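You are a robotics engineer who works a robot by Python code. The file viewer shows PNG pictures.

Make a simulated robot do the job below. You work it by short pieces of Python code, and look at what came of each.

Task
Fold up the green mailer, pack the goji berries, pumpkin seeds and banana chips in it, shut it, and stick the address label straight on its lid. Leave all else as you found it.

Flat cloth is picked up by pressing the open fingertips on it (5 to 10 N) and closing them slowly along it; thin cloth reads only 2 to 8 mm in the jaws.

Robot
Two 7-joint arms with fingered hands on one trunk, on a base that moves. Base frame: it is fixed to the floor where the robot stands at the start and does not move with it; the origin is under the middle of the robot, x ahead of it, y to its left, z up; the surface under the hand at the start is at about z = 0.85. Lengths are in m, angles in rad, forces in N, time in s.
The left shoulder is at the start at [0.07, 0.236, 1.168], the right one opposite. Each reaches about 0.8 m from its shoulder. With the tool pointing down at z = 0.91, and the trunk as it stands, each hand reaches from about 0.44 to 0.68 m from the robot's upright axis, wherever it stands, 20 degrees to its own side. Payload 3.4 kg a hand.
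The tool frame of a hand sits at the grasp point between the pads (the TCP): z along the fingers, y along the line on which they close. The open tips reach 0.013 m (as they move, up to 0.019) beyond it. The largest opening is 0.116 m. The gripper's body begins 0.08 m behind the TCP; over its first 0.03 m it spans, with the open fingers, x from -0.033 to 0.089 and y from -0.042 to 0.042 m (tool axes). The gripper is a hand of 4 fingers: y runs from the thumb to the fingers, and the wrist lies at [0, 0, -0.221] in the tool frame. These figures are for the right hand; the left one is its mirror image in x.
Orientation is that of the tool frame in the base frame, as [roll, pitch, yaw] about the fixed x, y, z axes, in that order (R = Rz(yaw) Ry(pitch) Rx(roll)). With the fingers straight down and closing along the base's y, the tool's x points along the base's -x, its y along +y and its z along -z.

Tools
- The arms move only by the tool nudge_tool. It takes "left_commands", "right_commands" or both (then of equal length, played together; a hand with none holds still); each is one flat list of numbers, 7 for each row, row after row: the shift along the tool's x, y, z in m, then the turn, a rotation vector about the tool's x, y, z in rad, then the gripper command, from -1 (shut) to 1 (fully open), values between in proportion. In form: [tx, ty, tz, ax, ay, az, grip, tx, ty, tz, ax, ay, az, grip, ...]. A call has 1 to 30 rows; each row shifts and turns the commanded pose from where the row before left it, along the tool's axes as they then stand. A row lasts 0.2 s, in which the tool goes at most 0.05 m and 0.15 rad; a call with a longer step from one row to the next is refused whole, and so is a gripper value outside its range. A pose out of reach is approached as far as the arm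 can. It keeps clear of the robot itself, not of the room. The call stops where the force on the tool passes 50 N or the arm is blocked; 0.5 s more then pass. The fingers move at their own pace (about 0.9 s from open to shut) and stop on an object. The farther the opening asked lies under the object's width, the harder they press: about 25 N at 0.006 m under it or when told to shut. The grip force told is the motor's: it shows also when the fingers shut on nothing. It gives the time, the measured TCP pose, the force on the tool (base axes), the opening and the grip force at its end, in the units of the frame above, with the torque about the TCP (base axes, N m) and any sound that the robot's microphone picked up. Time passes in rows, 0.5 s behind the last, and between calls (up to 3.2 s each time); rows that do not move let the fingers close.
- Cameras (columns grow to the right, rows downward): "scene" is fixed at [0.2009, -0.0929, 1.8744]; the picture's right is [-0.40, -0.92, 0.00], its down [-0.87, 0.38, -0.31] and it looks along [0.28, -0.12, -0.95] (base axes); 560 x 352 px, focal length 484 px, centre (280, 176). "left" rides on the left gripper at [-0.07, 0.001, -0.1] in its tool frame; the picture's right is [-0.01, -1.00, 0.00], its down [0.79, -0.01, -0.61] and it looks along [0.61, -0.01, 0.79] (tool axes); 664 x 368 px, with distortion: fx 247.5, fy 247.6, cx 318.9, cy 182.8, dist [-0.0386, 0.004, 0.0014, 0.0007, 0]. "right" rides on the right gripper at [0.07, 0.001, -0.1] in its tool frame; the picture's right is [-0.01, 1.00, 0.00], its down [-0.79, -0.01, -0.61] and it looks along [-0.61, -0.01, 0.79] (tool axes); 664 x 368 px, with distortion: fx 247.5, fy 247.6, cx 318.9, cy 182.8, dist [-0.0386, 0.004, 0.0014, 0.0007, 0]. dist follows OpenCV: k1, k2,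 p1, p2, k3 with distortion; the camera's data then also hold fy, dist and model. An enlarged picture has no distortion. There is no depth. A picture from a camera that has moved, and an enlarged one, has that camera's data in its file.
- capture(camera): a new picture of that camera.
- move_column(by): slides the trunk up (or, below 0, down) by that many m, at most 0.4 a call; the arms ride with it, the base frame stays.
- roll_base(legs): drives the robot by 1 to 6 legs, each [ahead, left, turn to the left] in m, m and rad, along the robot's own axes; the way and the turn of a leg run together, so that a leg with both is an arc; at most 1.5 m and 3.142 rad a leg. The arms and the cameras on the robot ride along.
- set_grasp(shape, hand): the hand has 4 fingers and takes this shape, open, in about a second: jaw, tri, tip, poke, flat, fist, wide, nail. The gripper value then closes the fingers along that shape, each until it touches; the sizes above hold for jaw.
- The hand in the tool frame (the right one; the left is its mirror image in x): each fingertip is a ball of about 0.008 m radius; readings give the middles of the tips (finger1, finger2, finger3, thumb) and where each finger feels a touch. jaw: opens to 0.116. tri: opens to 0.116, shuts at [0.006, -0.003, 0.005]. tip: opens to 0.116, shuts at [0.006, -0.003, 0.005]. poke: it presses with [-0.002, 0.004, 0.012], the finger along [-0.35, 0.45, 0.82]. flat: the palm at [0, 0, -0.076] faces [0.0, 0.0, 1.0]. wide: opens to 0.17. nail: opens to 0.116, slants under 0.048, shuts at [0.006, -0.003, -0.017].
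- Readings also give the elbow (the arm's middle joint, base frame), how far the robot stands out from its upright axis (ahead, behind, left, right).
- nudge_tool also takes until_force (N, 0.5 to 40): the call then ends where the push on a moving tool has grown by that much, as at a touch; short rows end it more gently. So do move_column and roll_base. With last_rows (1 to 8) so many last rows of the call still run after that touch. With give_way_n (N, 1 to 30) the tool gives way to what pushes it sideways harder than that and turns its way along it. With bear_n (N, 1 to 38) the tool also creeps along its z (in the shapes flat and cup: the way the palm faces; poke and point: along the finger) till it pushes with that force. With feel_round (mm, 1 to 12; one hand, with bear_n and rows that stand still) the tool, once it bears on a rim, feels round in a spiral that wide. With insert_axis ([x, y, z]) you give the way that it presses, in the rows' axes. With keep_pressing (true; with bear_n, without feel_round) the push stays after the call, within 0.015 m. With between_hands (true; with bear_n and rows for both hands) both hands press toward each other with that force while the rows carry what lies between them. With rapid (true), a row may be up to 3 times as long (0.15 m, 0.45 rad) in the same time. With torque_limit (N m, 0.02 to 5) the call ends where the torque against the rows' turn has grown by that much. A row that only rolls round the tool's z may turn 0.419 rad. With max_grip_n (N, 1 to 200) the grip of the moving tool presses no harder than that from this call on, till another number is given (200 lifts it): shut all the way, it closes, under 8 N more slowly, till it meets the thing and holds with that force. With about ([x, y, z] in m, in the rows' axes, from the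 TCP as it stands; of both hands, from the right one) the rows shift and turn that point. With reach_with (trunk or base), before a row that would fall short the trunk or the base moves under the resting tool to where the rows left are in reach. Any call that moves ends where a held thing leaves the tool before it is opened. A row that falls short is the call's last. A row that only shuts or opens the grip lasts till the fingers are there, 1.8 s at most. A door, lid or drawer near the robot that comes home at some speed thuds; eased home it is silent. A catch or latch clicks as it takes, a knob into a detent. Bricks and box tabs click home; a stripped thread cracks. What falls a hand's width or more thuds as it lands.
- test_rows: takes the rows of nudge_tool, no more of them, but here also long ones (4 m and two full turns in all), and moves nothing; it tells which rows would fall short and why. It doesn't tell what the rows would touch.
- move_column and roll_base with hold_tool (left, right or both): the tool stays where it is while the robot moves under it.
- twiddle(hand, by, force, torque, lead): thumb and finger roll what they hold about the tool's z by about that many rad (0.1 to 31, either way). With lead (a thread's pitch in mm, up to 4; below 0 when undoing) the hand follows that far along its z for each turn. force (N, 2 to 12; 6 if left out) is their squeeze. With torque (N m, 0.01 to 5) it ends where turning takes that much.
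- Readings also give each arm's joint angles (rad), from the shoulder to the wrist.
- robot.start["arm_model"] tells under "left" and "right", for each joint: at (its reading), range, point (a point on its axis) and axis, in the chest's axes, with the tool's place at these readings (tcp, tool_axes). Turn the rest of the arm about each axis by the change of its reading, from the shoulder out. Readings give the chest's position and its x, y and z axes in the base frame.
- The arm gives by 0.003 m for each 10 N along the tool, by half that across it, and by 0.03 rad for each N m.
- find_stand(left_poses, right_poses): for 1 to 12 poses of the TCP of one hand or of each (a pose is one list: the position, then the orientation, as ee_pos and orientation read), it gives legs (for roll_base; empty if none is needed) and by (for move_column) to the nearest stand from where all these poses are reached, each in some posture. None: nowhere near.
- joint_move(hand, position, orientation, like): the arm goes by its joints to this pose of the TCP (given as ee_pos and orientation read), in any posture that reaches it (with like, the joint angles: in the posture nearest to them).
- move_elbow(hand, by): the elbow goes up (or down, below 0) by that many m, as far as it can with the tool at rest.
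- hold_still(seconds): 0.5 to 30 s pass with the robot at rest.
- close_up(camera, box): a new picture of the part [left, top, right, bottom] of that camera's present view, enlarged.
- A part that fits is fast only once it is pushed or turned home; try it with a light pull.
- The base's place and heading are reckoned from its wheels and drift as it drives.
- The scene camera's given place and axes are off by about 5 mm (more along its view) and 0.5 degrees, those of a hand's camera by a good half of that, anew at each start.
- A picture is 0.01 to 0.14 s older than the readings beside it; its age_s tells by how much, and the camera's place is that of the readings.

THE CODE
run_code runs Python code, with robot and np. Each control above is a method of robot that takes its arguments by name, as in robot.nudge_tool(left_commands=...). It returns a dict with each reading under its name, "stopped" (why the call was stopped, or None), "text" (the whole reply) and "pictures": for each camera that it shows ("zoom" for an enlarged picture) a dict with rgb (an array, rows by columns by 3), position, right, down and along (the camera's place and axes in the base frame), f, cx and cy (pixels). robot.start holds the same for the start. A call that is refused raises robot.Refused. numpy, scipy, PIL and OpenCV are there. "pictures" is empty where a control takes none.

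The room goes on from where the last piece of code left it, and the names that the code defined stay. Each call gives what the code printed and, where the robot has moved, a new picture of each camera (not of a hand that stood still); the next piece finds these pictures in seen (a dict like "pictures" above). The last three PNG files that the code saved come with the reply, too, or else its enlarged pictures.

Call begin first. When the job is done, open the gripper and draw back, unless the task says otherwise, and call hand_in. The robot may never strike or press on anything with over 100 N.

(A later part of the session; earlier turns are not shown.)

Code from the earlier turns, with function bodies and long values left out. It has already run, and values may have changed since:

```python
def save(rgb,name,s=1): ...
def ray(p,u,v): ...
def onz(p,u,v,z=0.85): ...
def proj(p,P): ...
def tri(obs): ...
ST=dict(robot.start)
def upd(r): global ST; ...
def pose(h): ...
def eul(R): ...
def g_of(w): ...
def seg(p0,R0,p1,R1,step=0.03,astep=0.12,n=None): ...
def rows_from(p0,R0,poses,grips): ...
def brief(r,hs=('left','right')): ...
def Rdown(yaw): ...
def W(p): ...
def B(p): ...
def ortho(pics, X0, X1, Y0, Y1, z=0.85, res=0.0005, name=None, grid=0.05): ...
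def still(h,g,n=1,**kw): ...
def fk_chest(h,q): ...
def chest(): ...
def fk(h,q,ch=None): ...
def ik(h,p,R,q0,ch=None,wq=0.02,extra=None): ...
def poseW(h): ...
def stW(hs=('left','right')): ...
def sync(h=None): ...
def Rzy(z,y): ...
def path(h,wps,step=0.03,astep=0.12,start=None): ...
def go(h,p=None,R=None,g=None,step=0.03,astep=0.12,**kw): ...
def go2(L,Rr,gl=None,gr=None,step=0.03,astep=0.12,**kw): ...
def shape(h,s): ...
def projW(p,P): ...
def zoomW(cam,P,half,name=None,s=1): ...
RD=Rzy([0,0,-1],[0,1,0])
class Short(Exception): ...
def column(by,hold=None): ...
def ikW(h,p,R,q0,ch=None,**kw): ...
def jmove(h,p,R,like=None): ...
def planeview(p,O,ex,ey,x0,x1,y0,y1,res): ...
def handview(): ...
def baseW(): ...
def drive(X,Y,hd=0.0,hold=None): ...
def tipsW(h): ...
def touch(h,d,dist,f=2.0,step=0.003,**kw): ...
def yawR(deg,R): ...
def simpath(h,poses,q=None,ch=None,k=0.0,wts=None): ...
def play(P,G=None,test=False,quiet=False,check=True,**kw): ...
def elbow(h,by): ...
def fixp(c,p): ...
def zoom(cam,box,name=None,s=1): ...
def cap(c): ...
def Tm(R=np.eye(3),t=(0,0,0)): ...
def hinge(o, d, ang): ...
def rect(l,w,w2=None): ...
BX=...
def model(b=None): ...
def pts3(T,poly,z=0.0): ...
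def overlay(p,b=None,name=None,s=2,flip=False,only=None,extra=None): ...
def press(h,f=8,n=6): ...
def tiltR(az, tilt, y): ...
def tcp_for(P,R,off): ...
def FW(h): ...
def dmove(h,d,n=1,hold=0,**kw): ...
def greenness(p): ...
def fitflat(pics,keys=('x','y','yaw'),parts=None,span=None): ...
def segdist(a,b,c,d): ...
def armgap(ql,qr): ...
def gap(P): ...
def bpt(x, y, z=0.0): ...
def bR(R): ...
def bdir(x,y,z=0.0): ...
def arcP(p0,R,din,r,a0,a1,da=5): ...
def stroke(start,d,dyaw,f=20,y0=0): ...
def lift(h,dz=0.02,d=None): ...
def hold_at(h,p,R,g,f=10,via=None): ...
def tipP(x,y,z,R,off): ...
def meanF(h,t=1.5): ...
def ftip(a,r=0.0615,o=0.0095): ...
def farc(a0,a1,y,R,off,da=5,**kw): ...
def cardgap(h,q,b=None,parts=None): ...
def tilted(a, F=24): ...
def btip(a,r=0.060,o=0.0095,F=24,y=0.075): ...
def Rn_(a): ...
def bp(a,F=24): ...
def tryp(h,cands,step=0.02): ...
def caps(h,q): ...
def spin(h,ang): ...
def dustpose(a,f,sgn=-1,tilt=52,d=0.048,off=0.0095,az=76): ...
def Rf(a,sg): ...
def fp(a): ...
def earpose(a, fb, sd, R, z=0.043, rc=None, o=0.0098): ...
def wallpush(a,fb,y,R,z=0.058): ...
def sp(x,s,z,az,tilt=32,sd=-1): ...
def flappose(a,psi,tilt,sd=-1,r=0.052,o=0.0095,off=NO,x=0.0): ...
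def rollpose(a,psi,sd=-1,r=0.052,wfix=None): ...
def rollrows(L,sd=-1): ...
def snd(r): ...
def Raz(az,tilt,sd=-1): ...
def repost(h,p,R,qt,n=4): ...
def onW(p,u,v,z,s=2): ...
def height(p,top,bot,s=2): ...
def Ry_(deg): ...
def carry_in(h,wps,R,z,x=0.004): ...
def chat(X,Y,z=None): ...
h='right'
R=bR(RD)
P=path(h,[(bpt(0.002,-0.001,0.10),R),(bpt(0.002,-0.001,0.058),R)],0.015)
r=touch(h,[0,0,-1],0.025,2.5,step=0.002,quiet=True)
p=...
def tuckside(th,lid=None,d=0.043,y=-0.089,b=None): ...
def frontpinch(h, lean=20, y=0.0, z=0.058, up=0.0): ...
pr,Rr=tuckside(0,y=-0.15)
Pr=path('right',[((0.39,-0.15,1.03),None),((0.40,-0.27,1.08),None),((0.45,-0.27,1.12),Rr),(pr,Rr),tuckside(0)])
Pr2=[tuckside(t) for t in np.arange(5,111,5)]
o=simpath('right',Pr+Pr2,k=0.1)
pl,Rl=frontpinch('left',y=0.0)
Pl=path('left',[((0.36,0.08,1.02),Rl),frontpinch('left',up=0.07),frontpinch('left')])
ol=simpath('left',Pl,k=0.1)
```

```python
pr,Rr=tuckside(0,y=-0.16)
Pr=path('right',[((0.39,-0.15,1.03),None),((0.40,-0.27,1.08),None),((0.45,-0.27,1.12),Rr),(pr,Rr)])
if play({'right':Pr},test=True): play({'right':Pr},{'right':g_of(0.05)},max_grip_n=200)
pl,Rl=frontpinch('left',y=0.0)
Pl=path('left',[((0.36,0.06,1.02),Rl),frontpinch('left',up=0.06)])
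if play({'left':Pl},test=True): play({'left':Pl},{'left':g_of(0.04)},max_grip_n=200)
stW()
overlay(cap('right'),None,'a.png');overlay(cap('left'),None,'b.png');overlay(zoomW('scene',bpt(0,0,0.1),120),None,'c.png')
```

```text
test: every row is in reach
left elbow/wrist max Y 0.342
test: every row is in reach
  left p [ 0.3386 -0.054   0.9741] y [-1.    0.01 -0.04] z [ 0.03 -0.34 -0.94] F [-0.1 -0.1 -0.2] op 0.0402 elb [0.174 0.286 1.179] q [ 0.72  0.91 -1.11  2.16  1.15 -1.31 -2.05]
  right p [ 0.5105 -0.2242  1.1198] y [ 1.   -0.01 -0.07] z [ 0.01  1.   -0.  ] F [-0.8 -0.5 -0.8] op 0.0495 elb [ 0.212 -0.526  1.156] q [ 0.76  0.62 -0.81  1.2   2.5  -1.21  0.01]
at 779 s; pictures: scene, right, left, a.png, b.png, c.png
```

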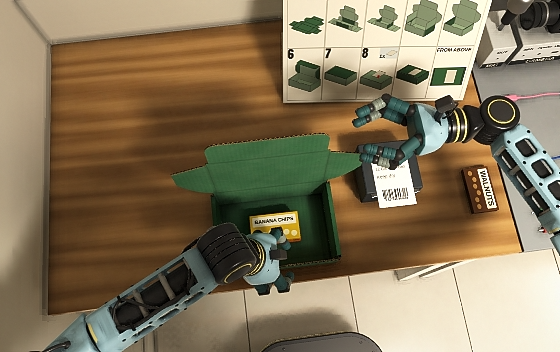

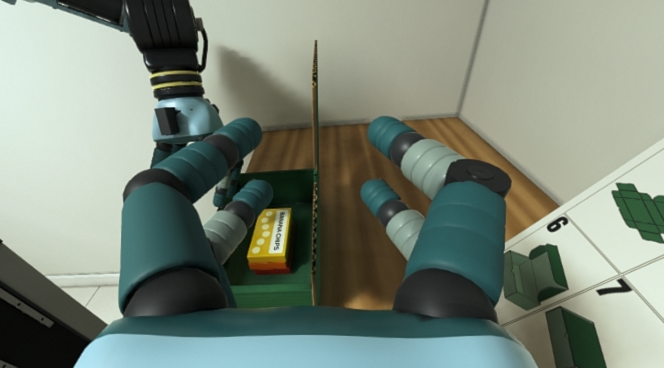

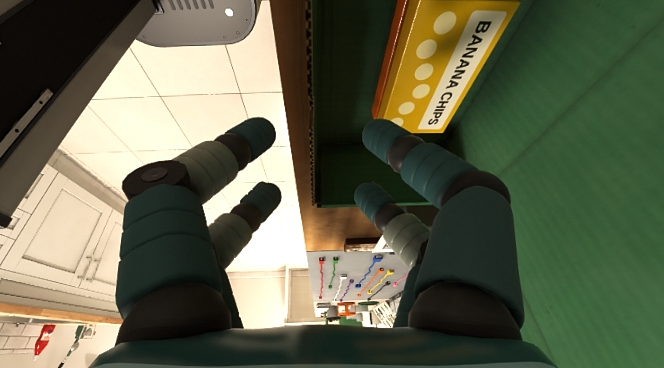

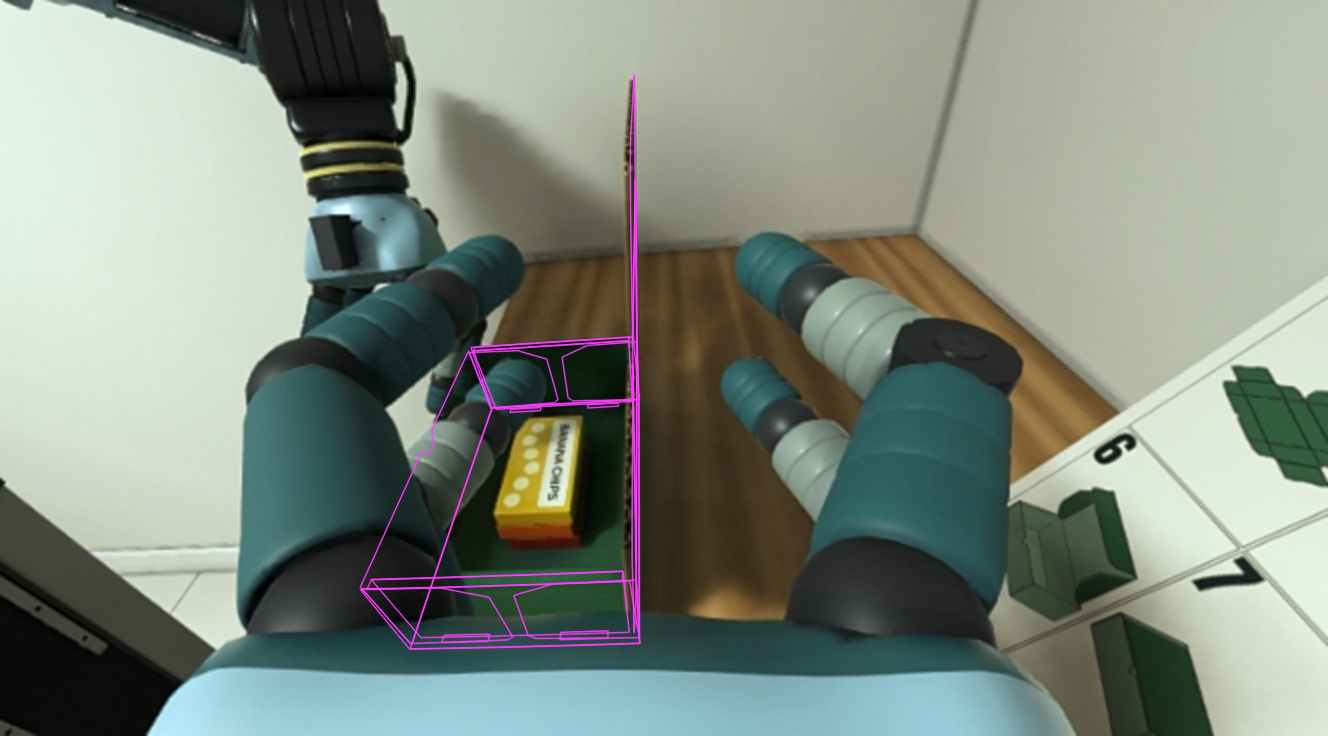

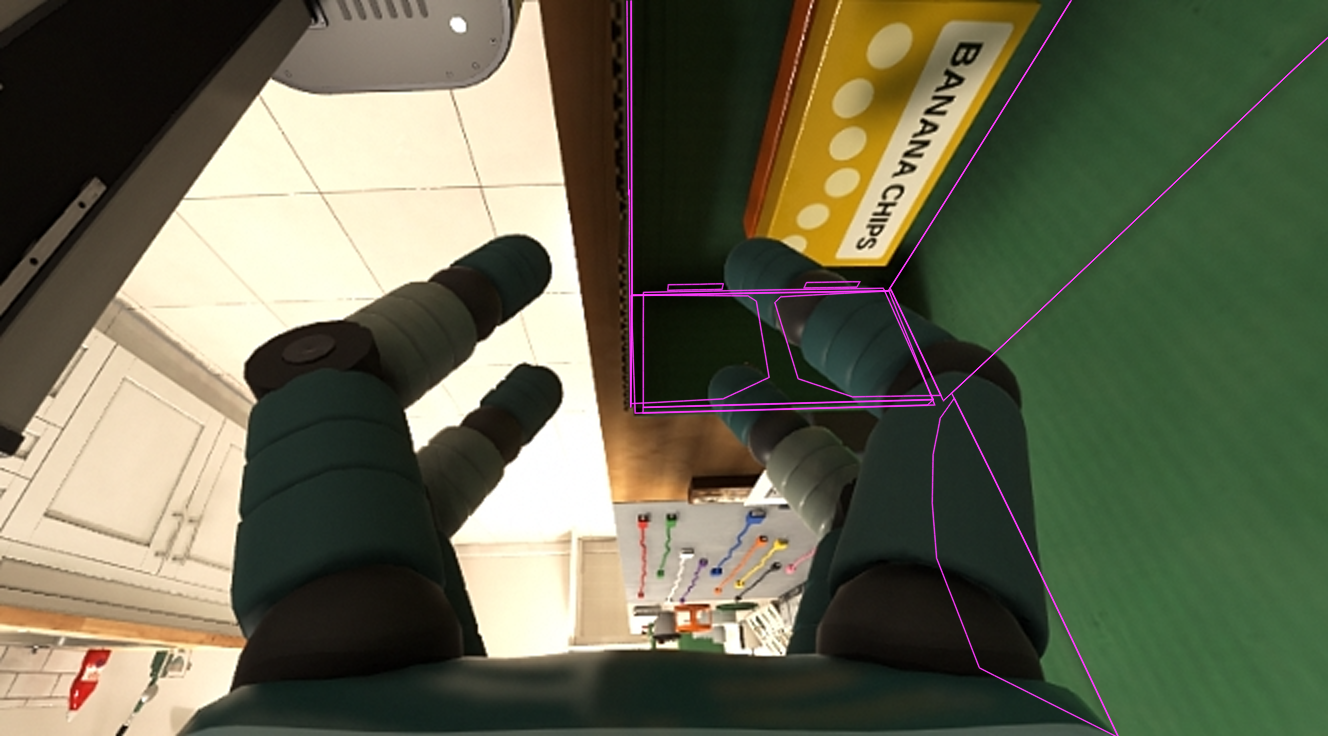

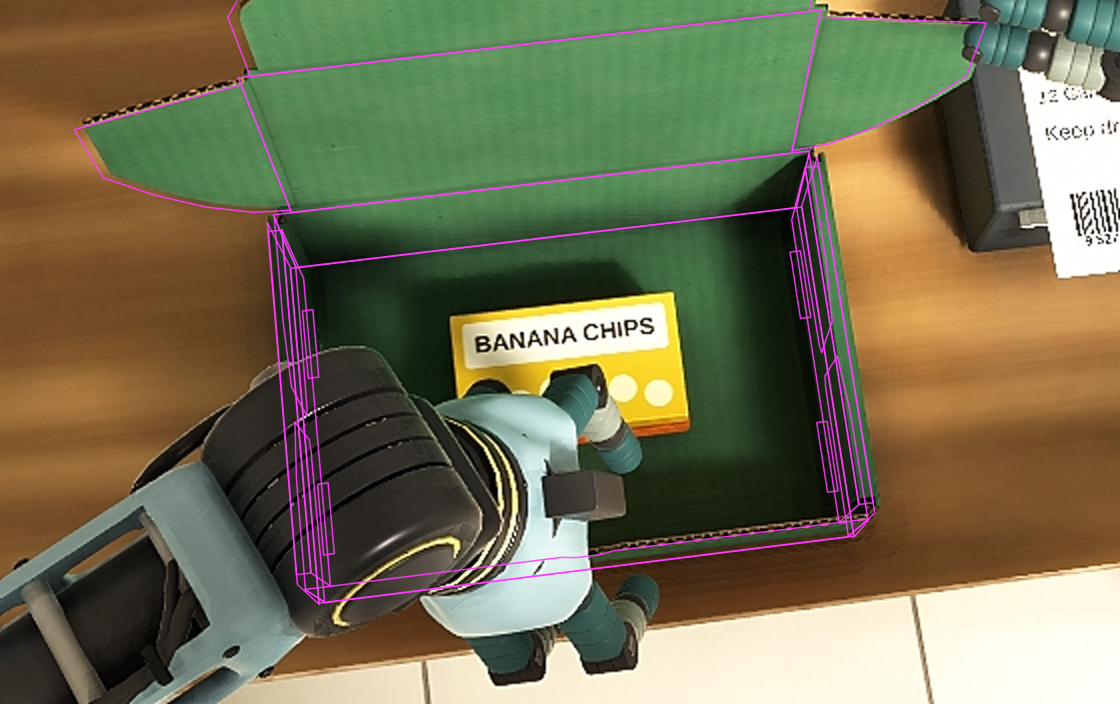

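```python
pl,Rl=frontpinch('left',y=0.0);pl=pl+np.array([-0.0015,0,0])
go('left',pl,Rl,step=0.012)
still('left',-1,4);stW(['left']);print(ST['left_touch'],ST['left_gripper_force'])
pr,Rr=tuckside(0)
go('right',pr,Rr,step=0.012)
stW(['right'])
overlay(cap('right'),None,'a.png');overlay(cap('left'),None,'b.png');zoomW('scene',pr,50,'c.png',1)
```

```text
left p [ 0.3346 -0.0528  0.9132] y [-1.    0.01 -0.04] z [ 0.03 -0.34 -0.94] F [-0.2  0.6  0.1] op 0.0033 elb [0.166 0.28  1.162] q [ 0.64  0.87 -1.18  2.05  1.05 -1.18 -2.11]
[[-0.0175, 0.0016, 0.0039], [0.0191, 0.0029, 0.002], [0.0184, 0.0003, 0.0042], [-0.0189, -0.0011, 0.0029]] 25.7
  right p [ 0.51   -0.1537  1.1209] y [ 1.   -0.01 -0.07] z [ 0.01  1.   -0.  ] F [ 0.6 -0.2  0.3] op 0.0495 elb [ 0.228 -0.496  1.146] q [ 0.77  0.49 -0.84  1.23  2.42 -1.08  0.05]
at 785 s; pictures: scene, right, left, a.png, b.png, c.png
```

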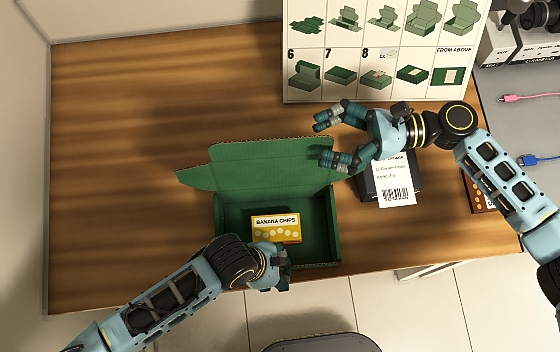

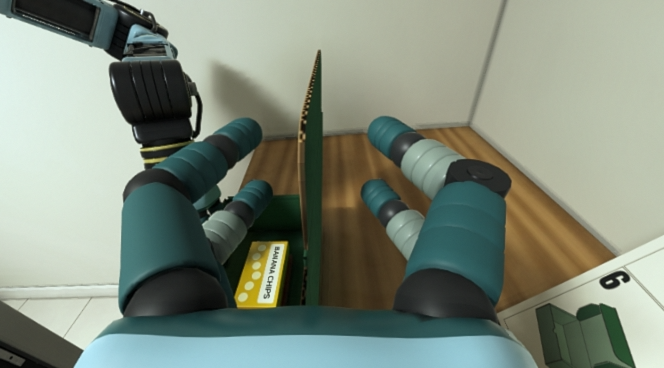

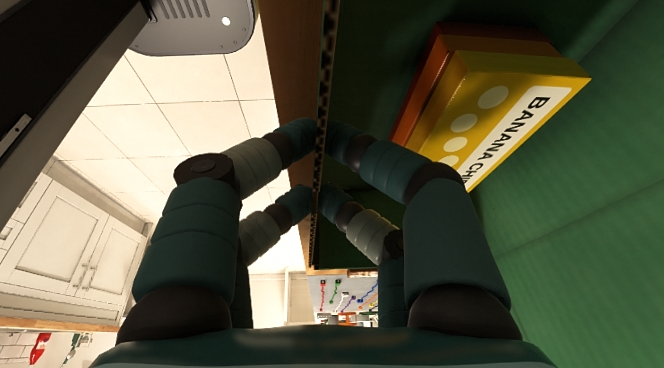

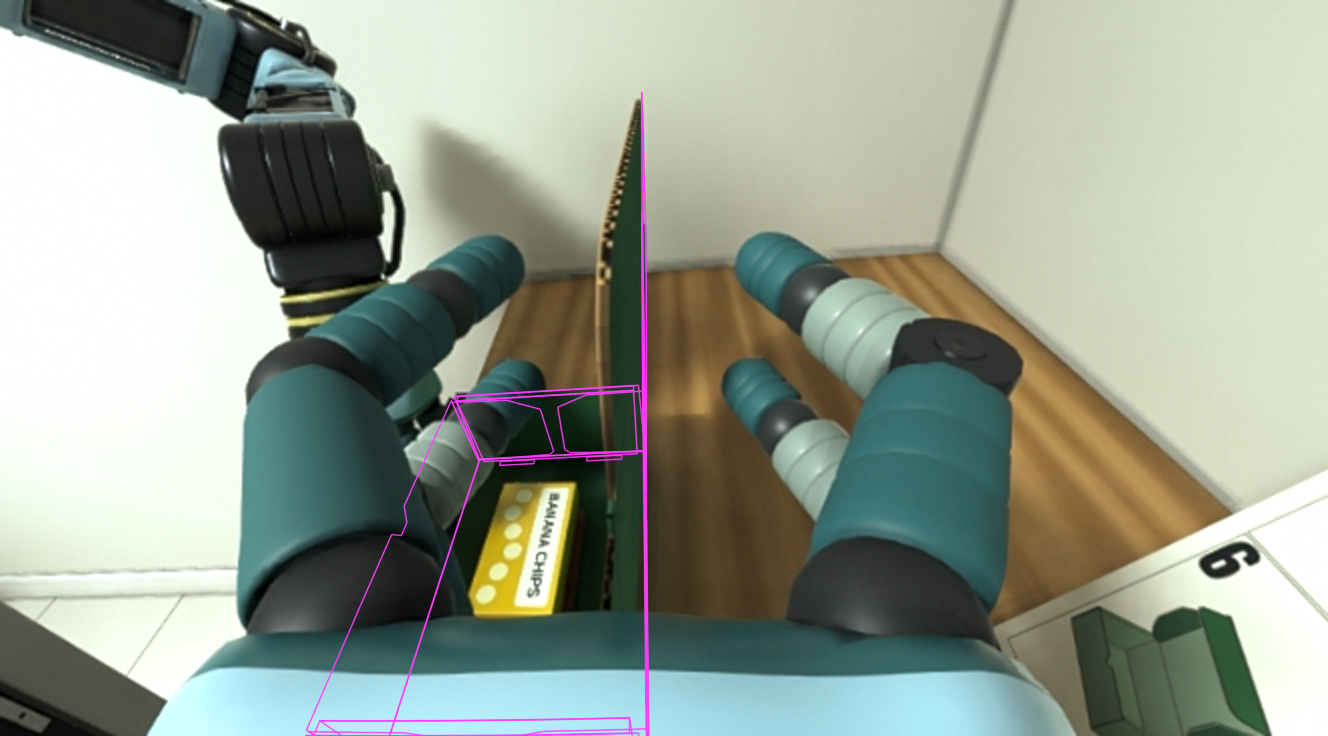

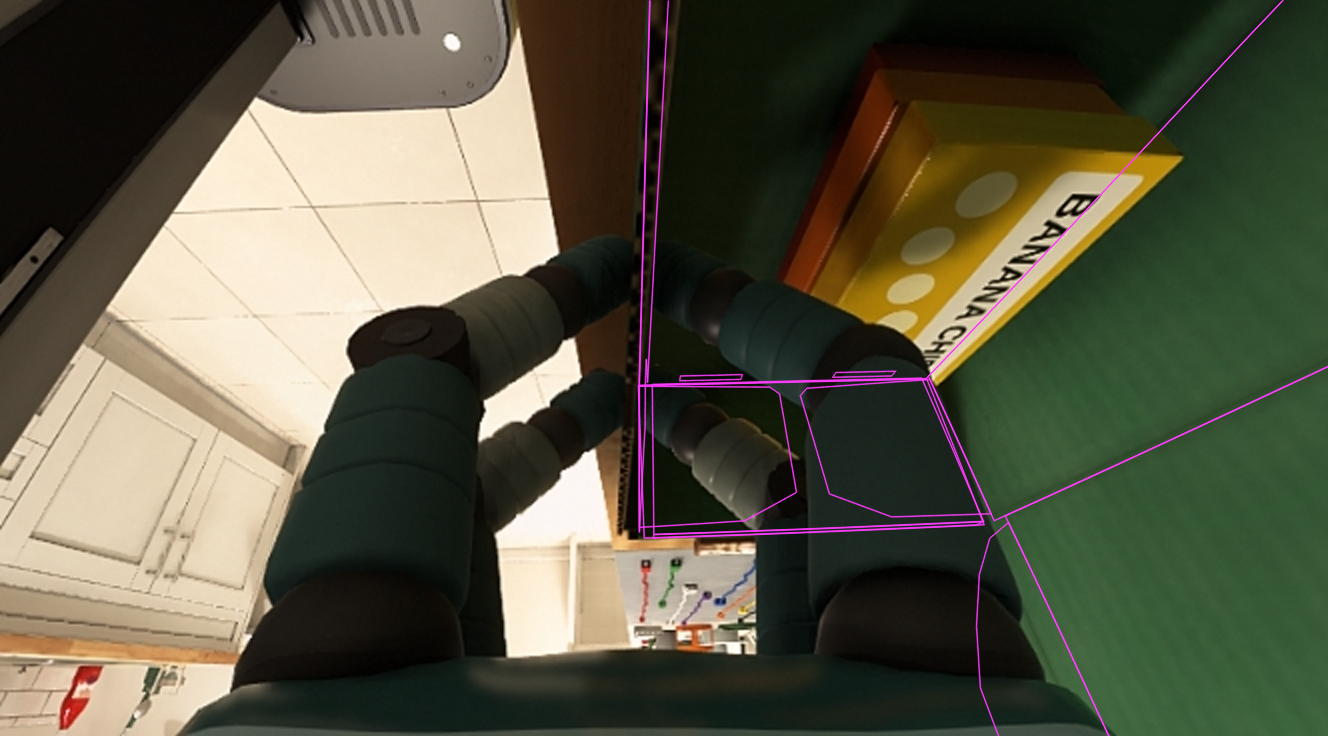

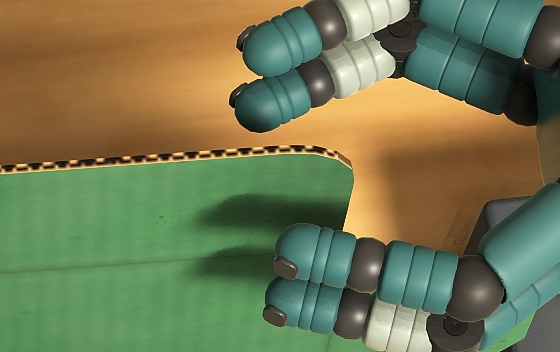

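```python
def reyaw(dy,pivot):
    a=np.radians(dy);c,s=np.cos(a),np.sin(a);v=np.array([BX['x'],BX['y']])-pivot[:2]
    BX['x'],BX['y']=(pivot[:2]+np.array([c*v[0]-s*v[1],s*v[0]+c*v[1]])).tolist();BX['yaw']+=dy
BX['x']-=0.002
reyaw(-2.0,poseW('left')[0]);print(BX['x'],BX['y'],BX['yaw'])
overlay(cap('right'),None,'a.png');overlay(cap('left'),None,'b.png');overlay(zoomW('scene',bpt(0.03,0,0.13),130),None,'c.png')
```

```text
0.41430076840477065 -0.05978078326531372 -2.7
at 785 s; pictures: a.png, b.png, c.png
```

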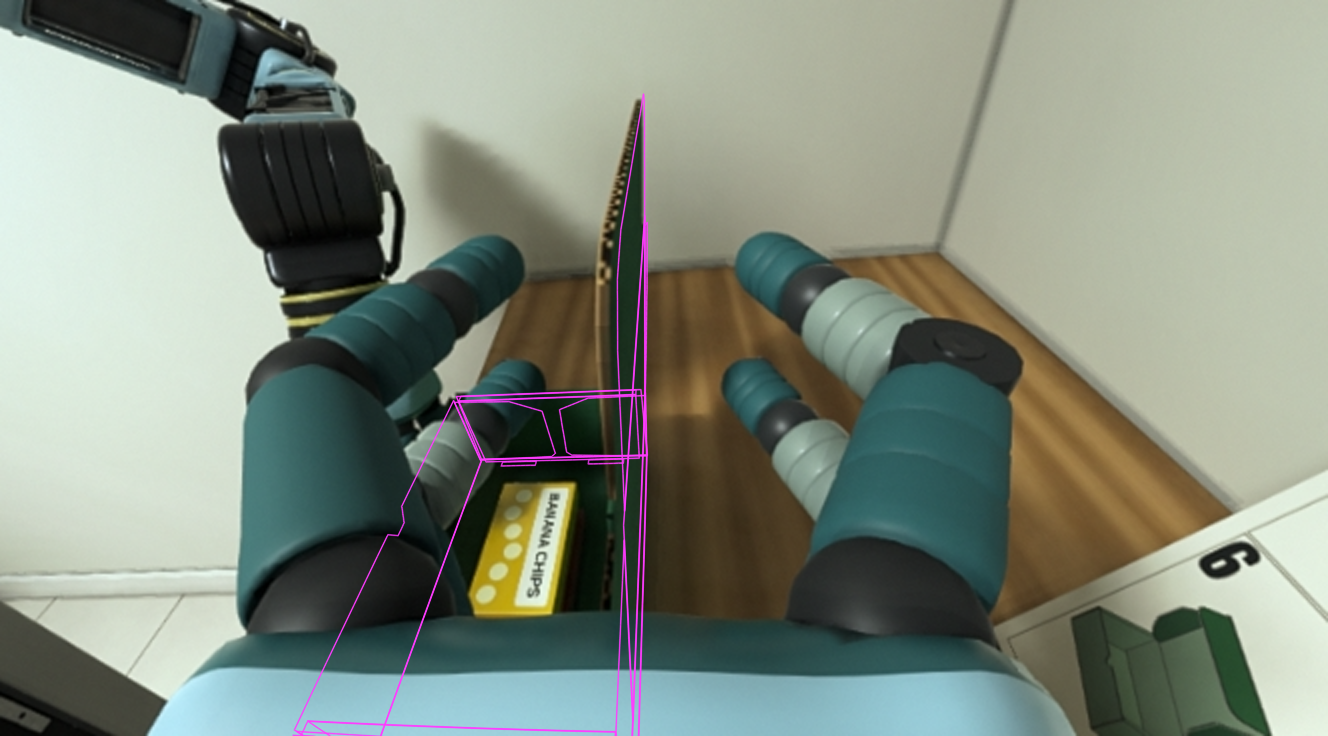

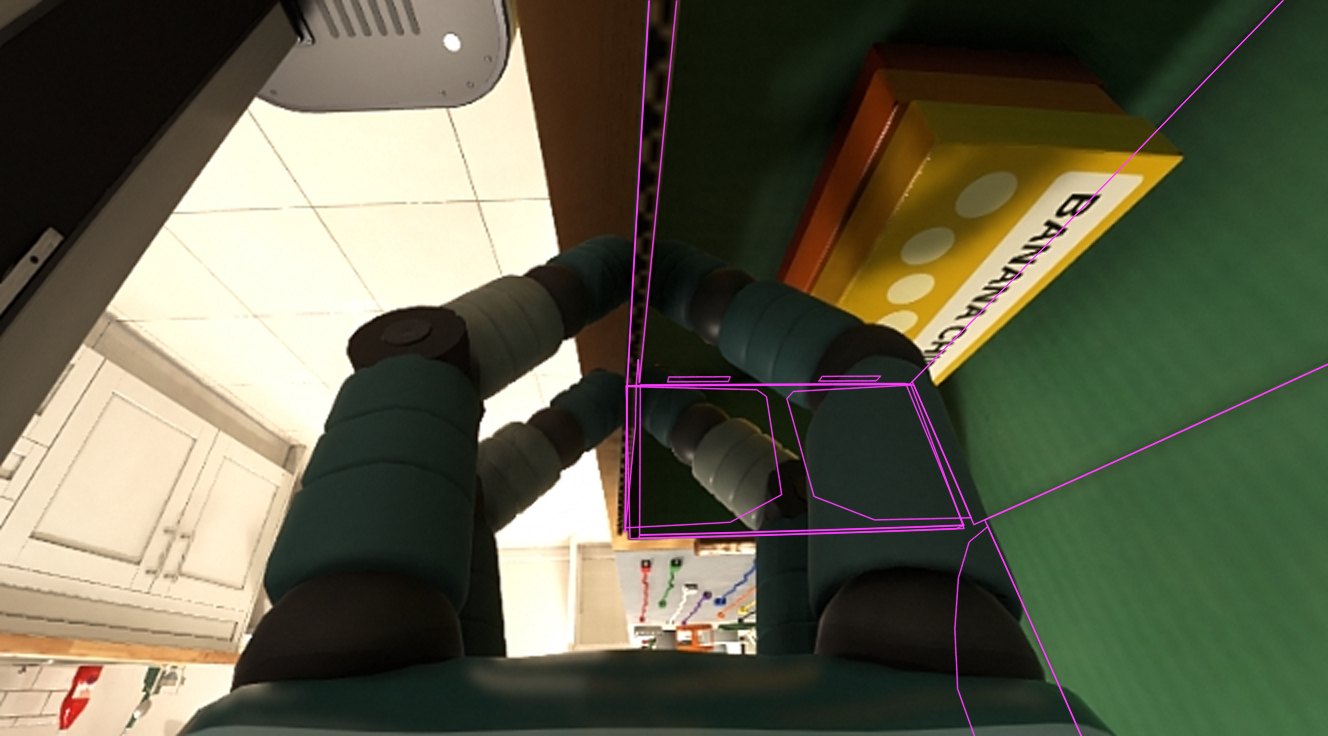

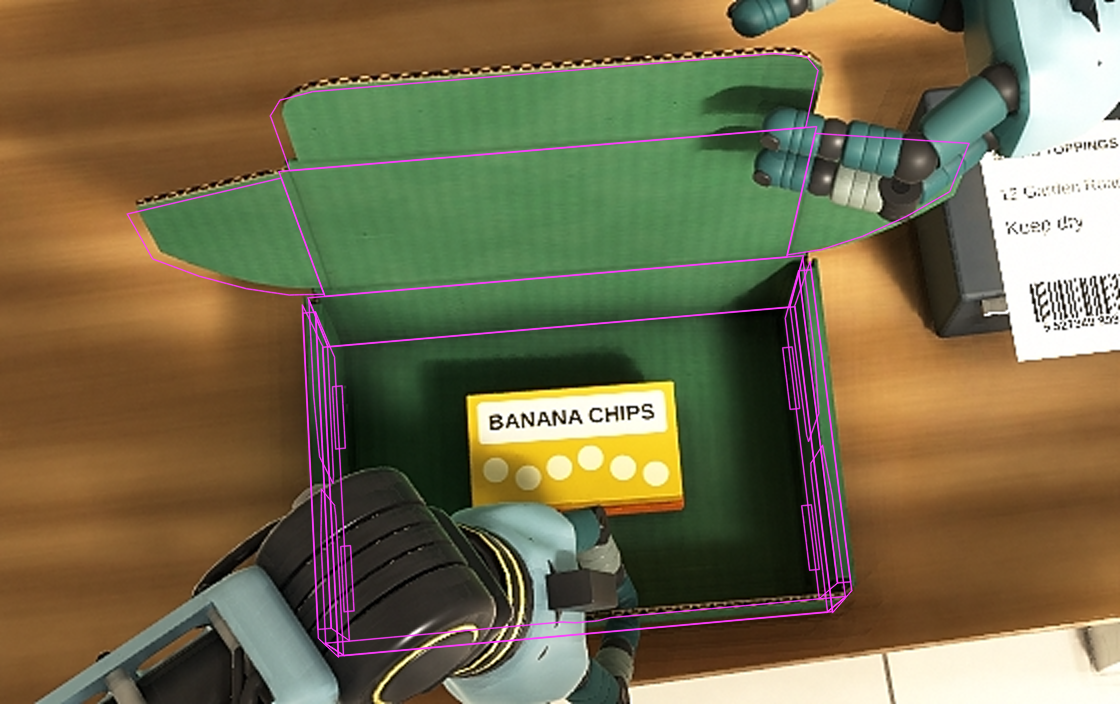

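```python
def FT(t=1.0):
    r=upd(robot.hold_still(seconds=t))
    return ' | '.join('%s F %s T %s'%(h[0],np.round(W(r[h+'_wrist_force']),1),np.round(W(r[h+'_torque']),2)) for h in('left','right'))
print(FT())
dmove('left',[0,0,-0.002],1);print(FT())
BX['lid']=-0.5
pr,Rr=tuckside(0,d=0.042)
go('right',pr,Rr,step=0.012)
still('right',-1,4);print(ST['right_touch'],ST['right_opening']);print(FT())
for a,b_ in((0,25),(25,50)):
    play({'right':[tuckside(t,d=0.042) for t in np.arange(a+5,b_+1,5)]});print(b_,FT())
overlay(cap('right'),dict(tuck=50),'a.png');overlay(zoomW('scene',bpt(0.03,0,0.13),130),dict(tuck=50),'c.png')
```

```text
l F [1.  0.5 0.4] T [-0.01  0.04  0.02] | r F [ 0.1 -0.5  0.4] T [-0.02  0.01 -0.02]
l F [0.5 0.5 3.1] T [0.01 0.03 0.03] | r F [-1.   0.3 -0.1] T [-0.   -0.02  0.01]
[[0.0185, 0.0032, 0.0038], [-0.0194, 0.0033, 0.0039], [-0.0191, -0.0001, 0.0052], [0.0186, 0.0, 0.0039]] 0.0
l F [ 0.3 -0.8  2.5] T [-0.04  0.02  0.05] | r F [-0.4  1.3  0.3] T [-0.05  0.02 -0.02]
25 l F [0.8 1.3 1.8] T [-0.    0.01  0.02] | r F [-1.5 -0.8  2.7] T [-0.01  0.31 -0.03]
50 l F [ 1.8 -0.   2.4] T [-0.01 -0.05  0.03] | r F [-1.8 -0.7  4.3] T [-0.02  0.17 -0.03]
at 796 s; pictures: scene, right, a.png, c.png
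```

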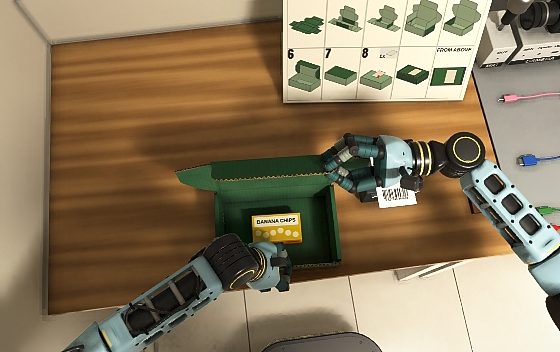

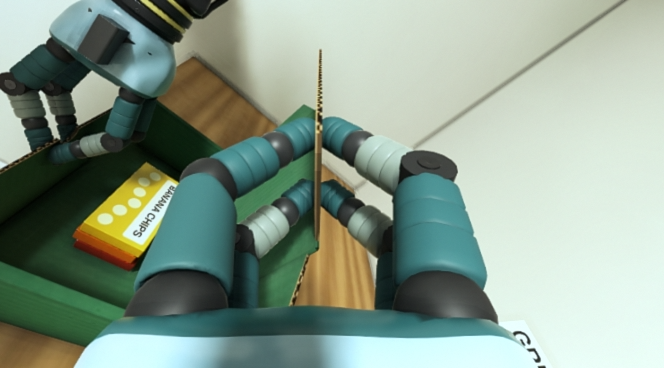

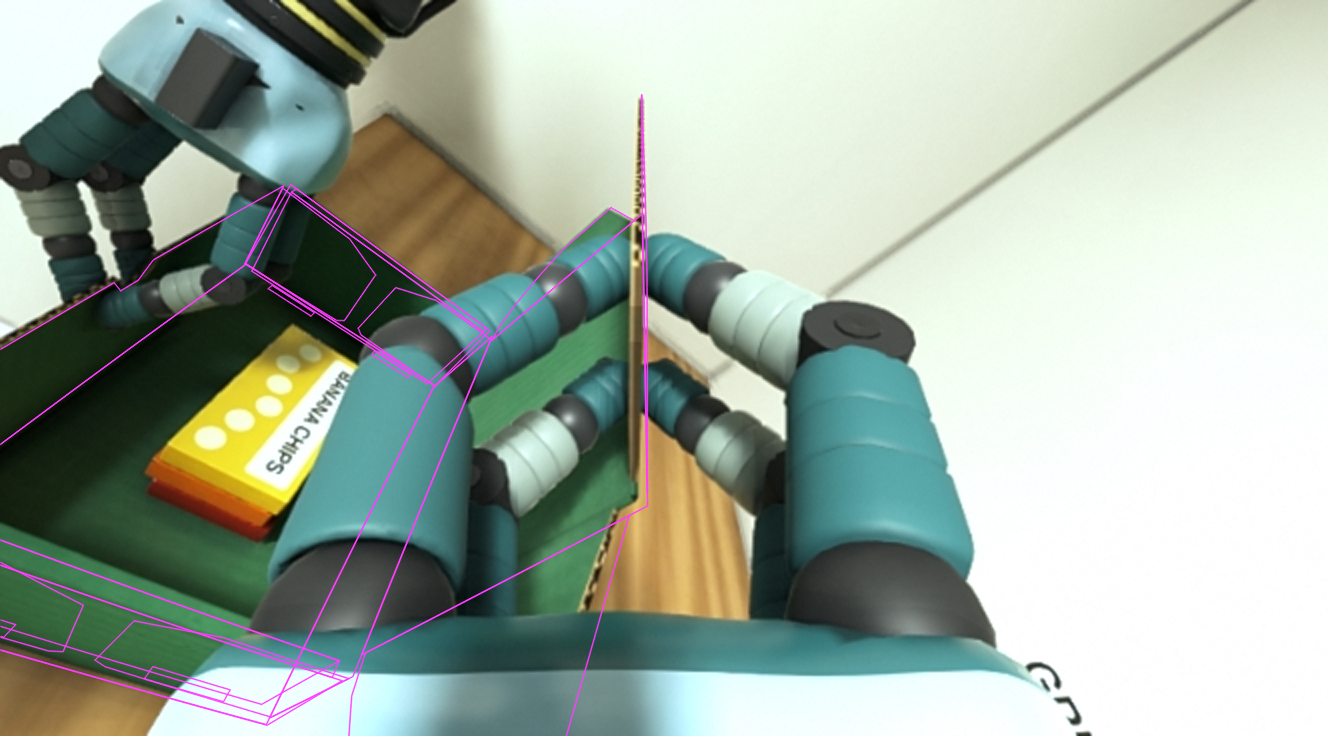

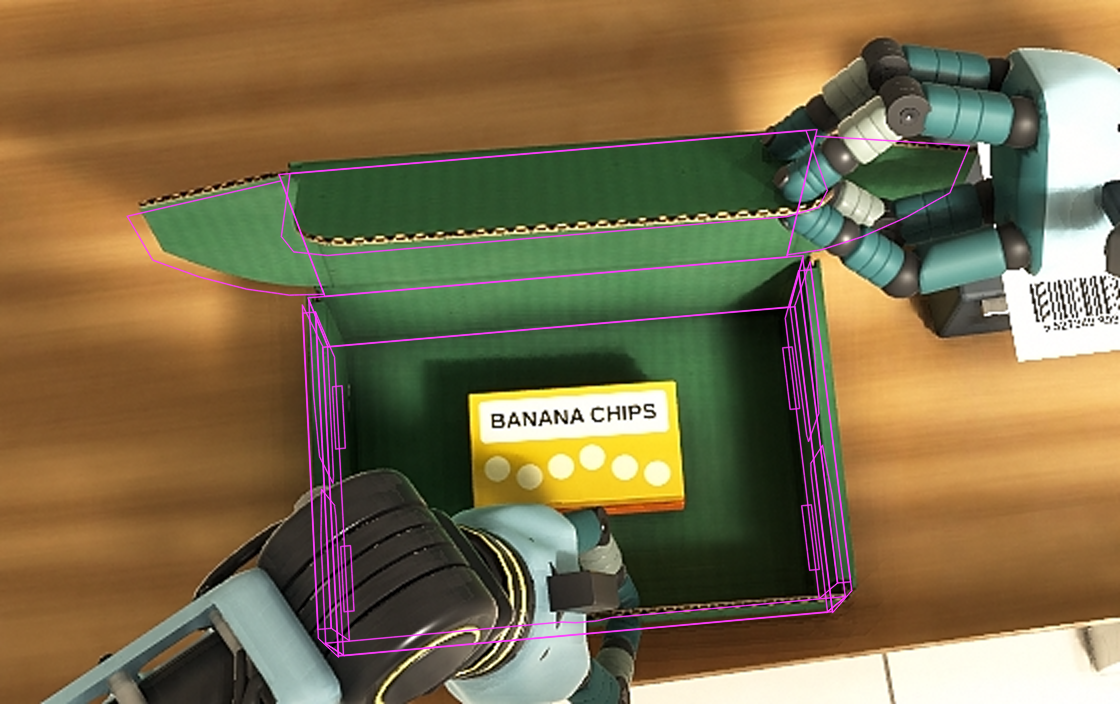

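```python
for a,b_ in((50,75),(75,95)):
    play({'right':[tuckside(t,d=0.042) for t in np.arange(a+5,b_+1,5)]});print(b_,FT())
overlay(cap('right'),dict(tuck=95),'a.png');overlay(zoomW('scene',bpt(0.03,0,0.13),130),dict(tuck=95),'c.png');print(ST['right_touch'])
```

```text
75 l F [ 1.  -2.1  1.3] T [-0.03  0.    0.01] | r F [-0.9  2.8  1.5] T [-0.03  0.2  -0.07]
95 l F [1.4 0.8 2.3] T [-0.02  0.03 -0.01] | r F [-0.7 -2.4  2. ] T [ 0.01  0.11 -0.05]
[[0.0185, 0.003, 0.0043], [-0.0191, 0.0038, 0.0035], [-0.019, 0.0003, 0.0055], [0.0193, 0.0002, 0.0032]]
at 802 s; pictures: scene, right, a.png, c.png
```

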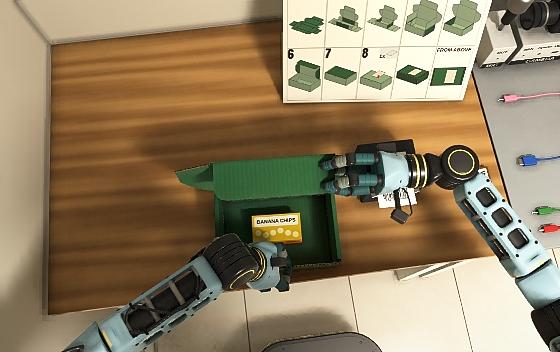

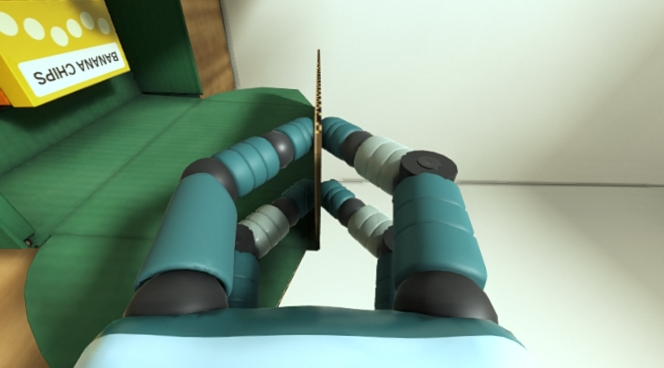

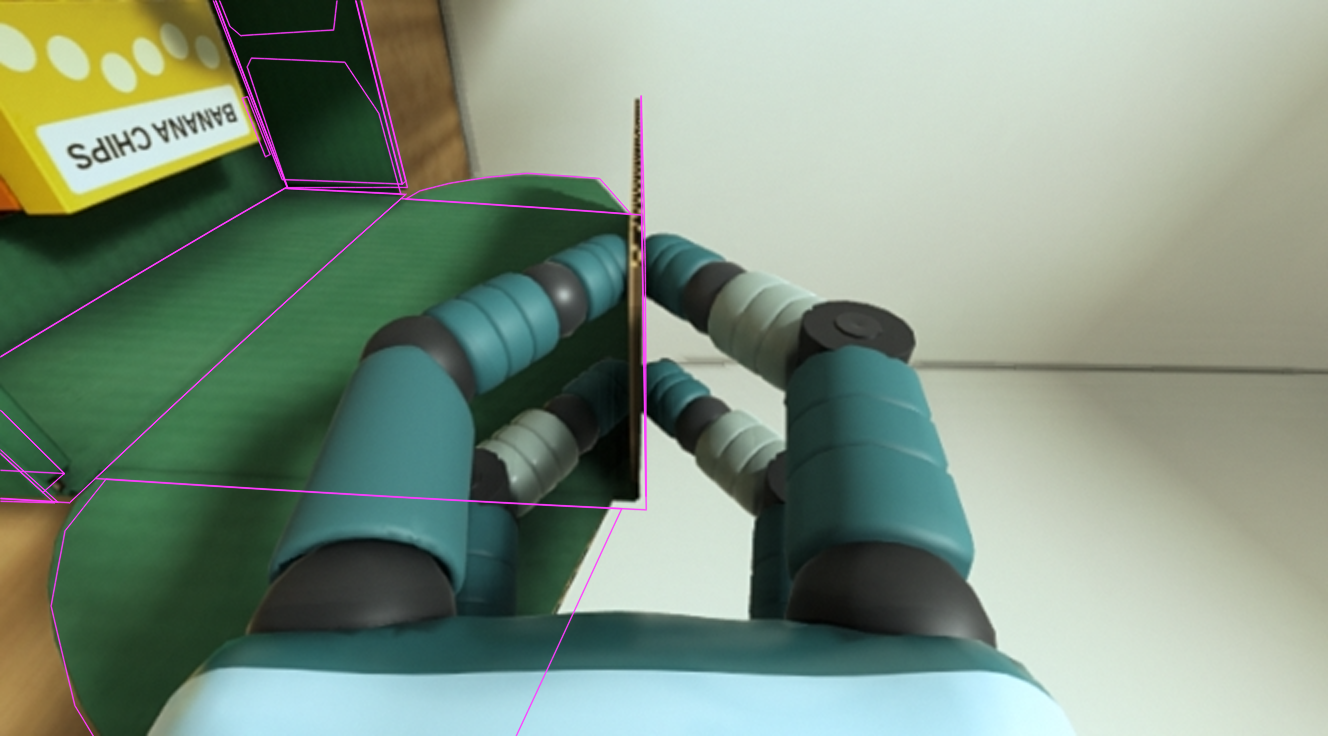

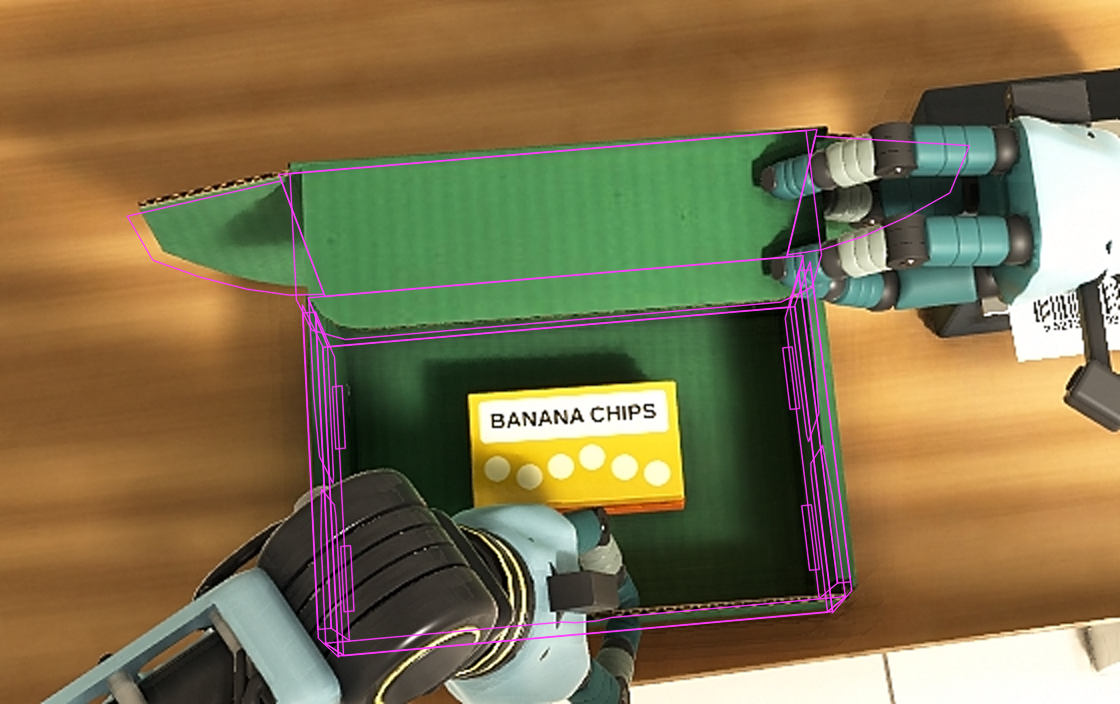

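```python
play({'right':[tuckside(t,d=0.042) for t in (100,105,110)]});print(110,FT())
overlay(cap('right'),dict(tuck=110),'a.png')
play({'right':[tuckside(t,d=0.042) for t in (105,100,95,90,85,80)]});print(80,FT())
still('right',g_of(0.03),2);sync('right')
go('right',*tuckside(80,d=0.042,y=-0.15),step=0.015)
overlay(cap('right'),dict(tuck=77),'b.png');overlay(zoomW('scene',bpt(0.03,0,0.13),130),dict(tuck=77),'c.png')
```

```text
110 l F [ 1.9 -0.1  1.9] T [-0.05 -0.01  0.05] | r F [-1.1 -0.9  3.5] T [-0.03  0.06  0.01]
80 l F [1.3 0.7 2.7] T [-0.04 -0.04  0.06] | r F [-0.3 -0.4  0.4] T [-0.05  0.03  0.  ]
at 809 s; pictures: scene, right, a.png, b.png, c.png
```

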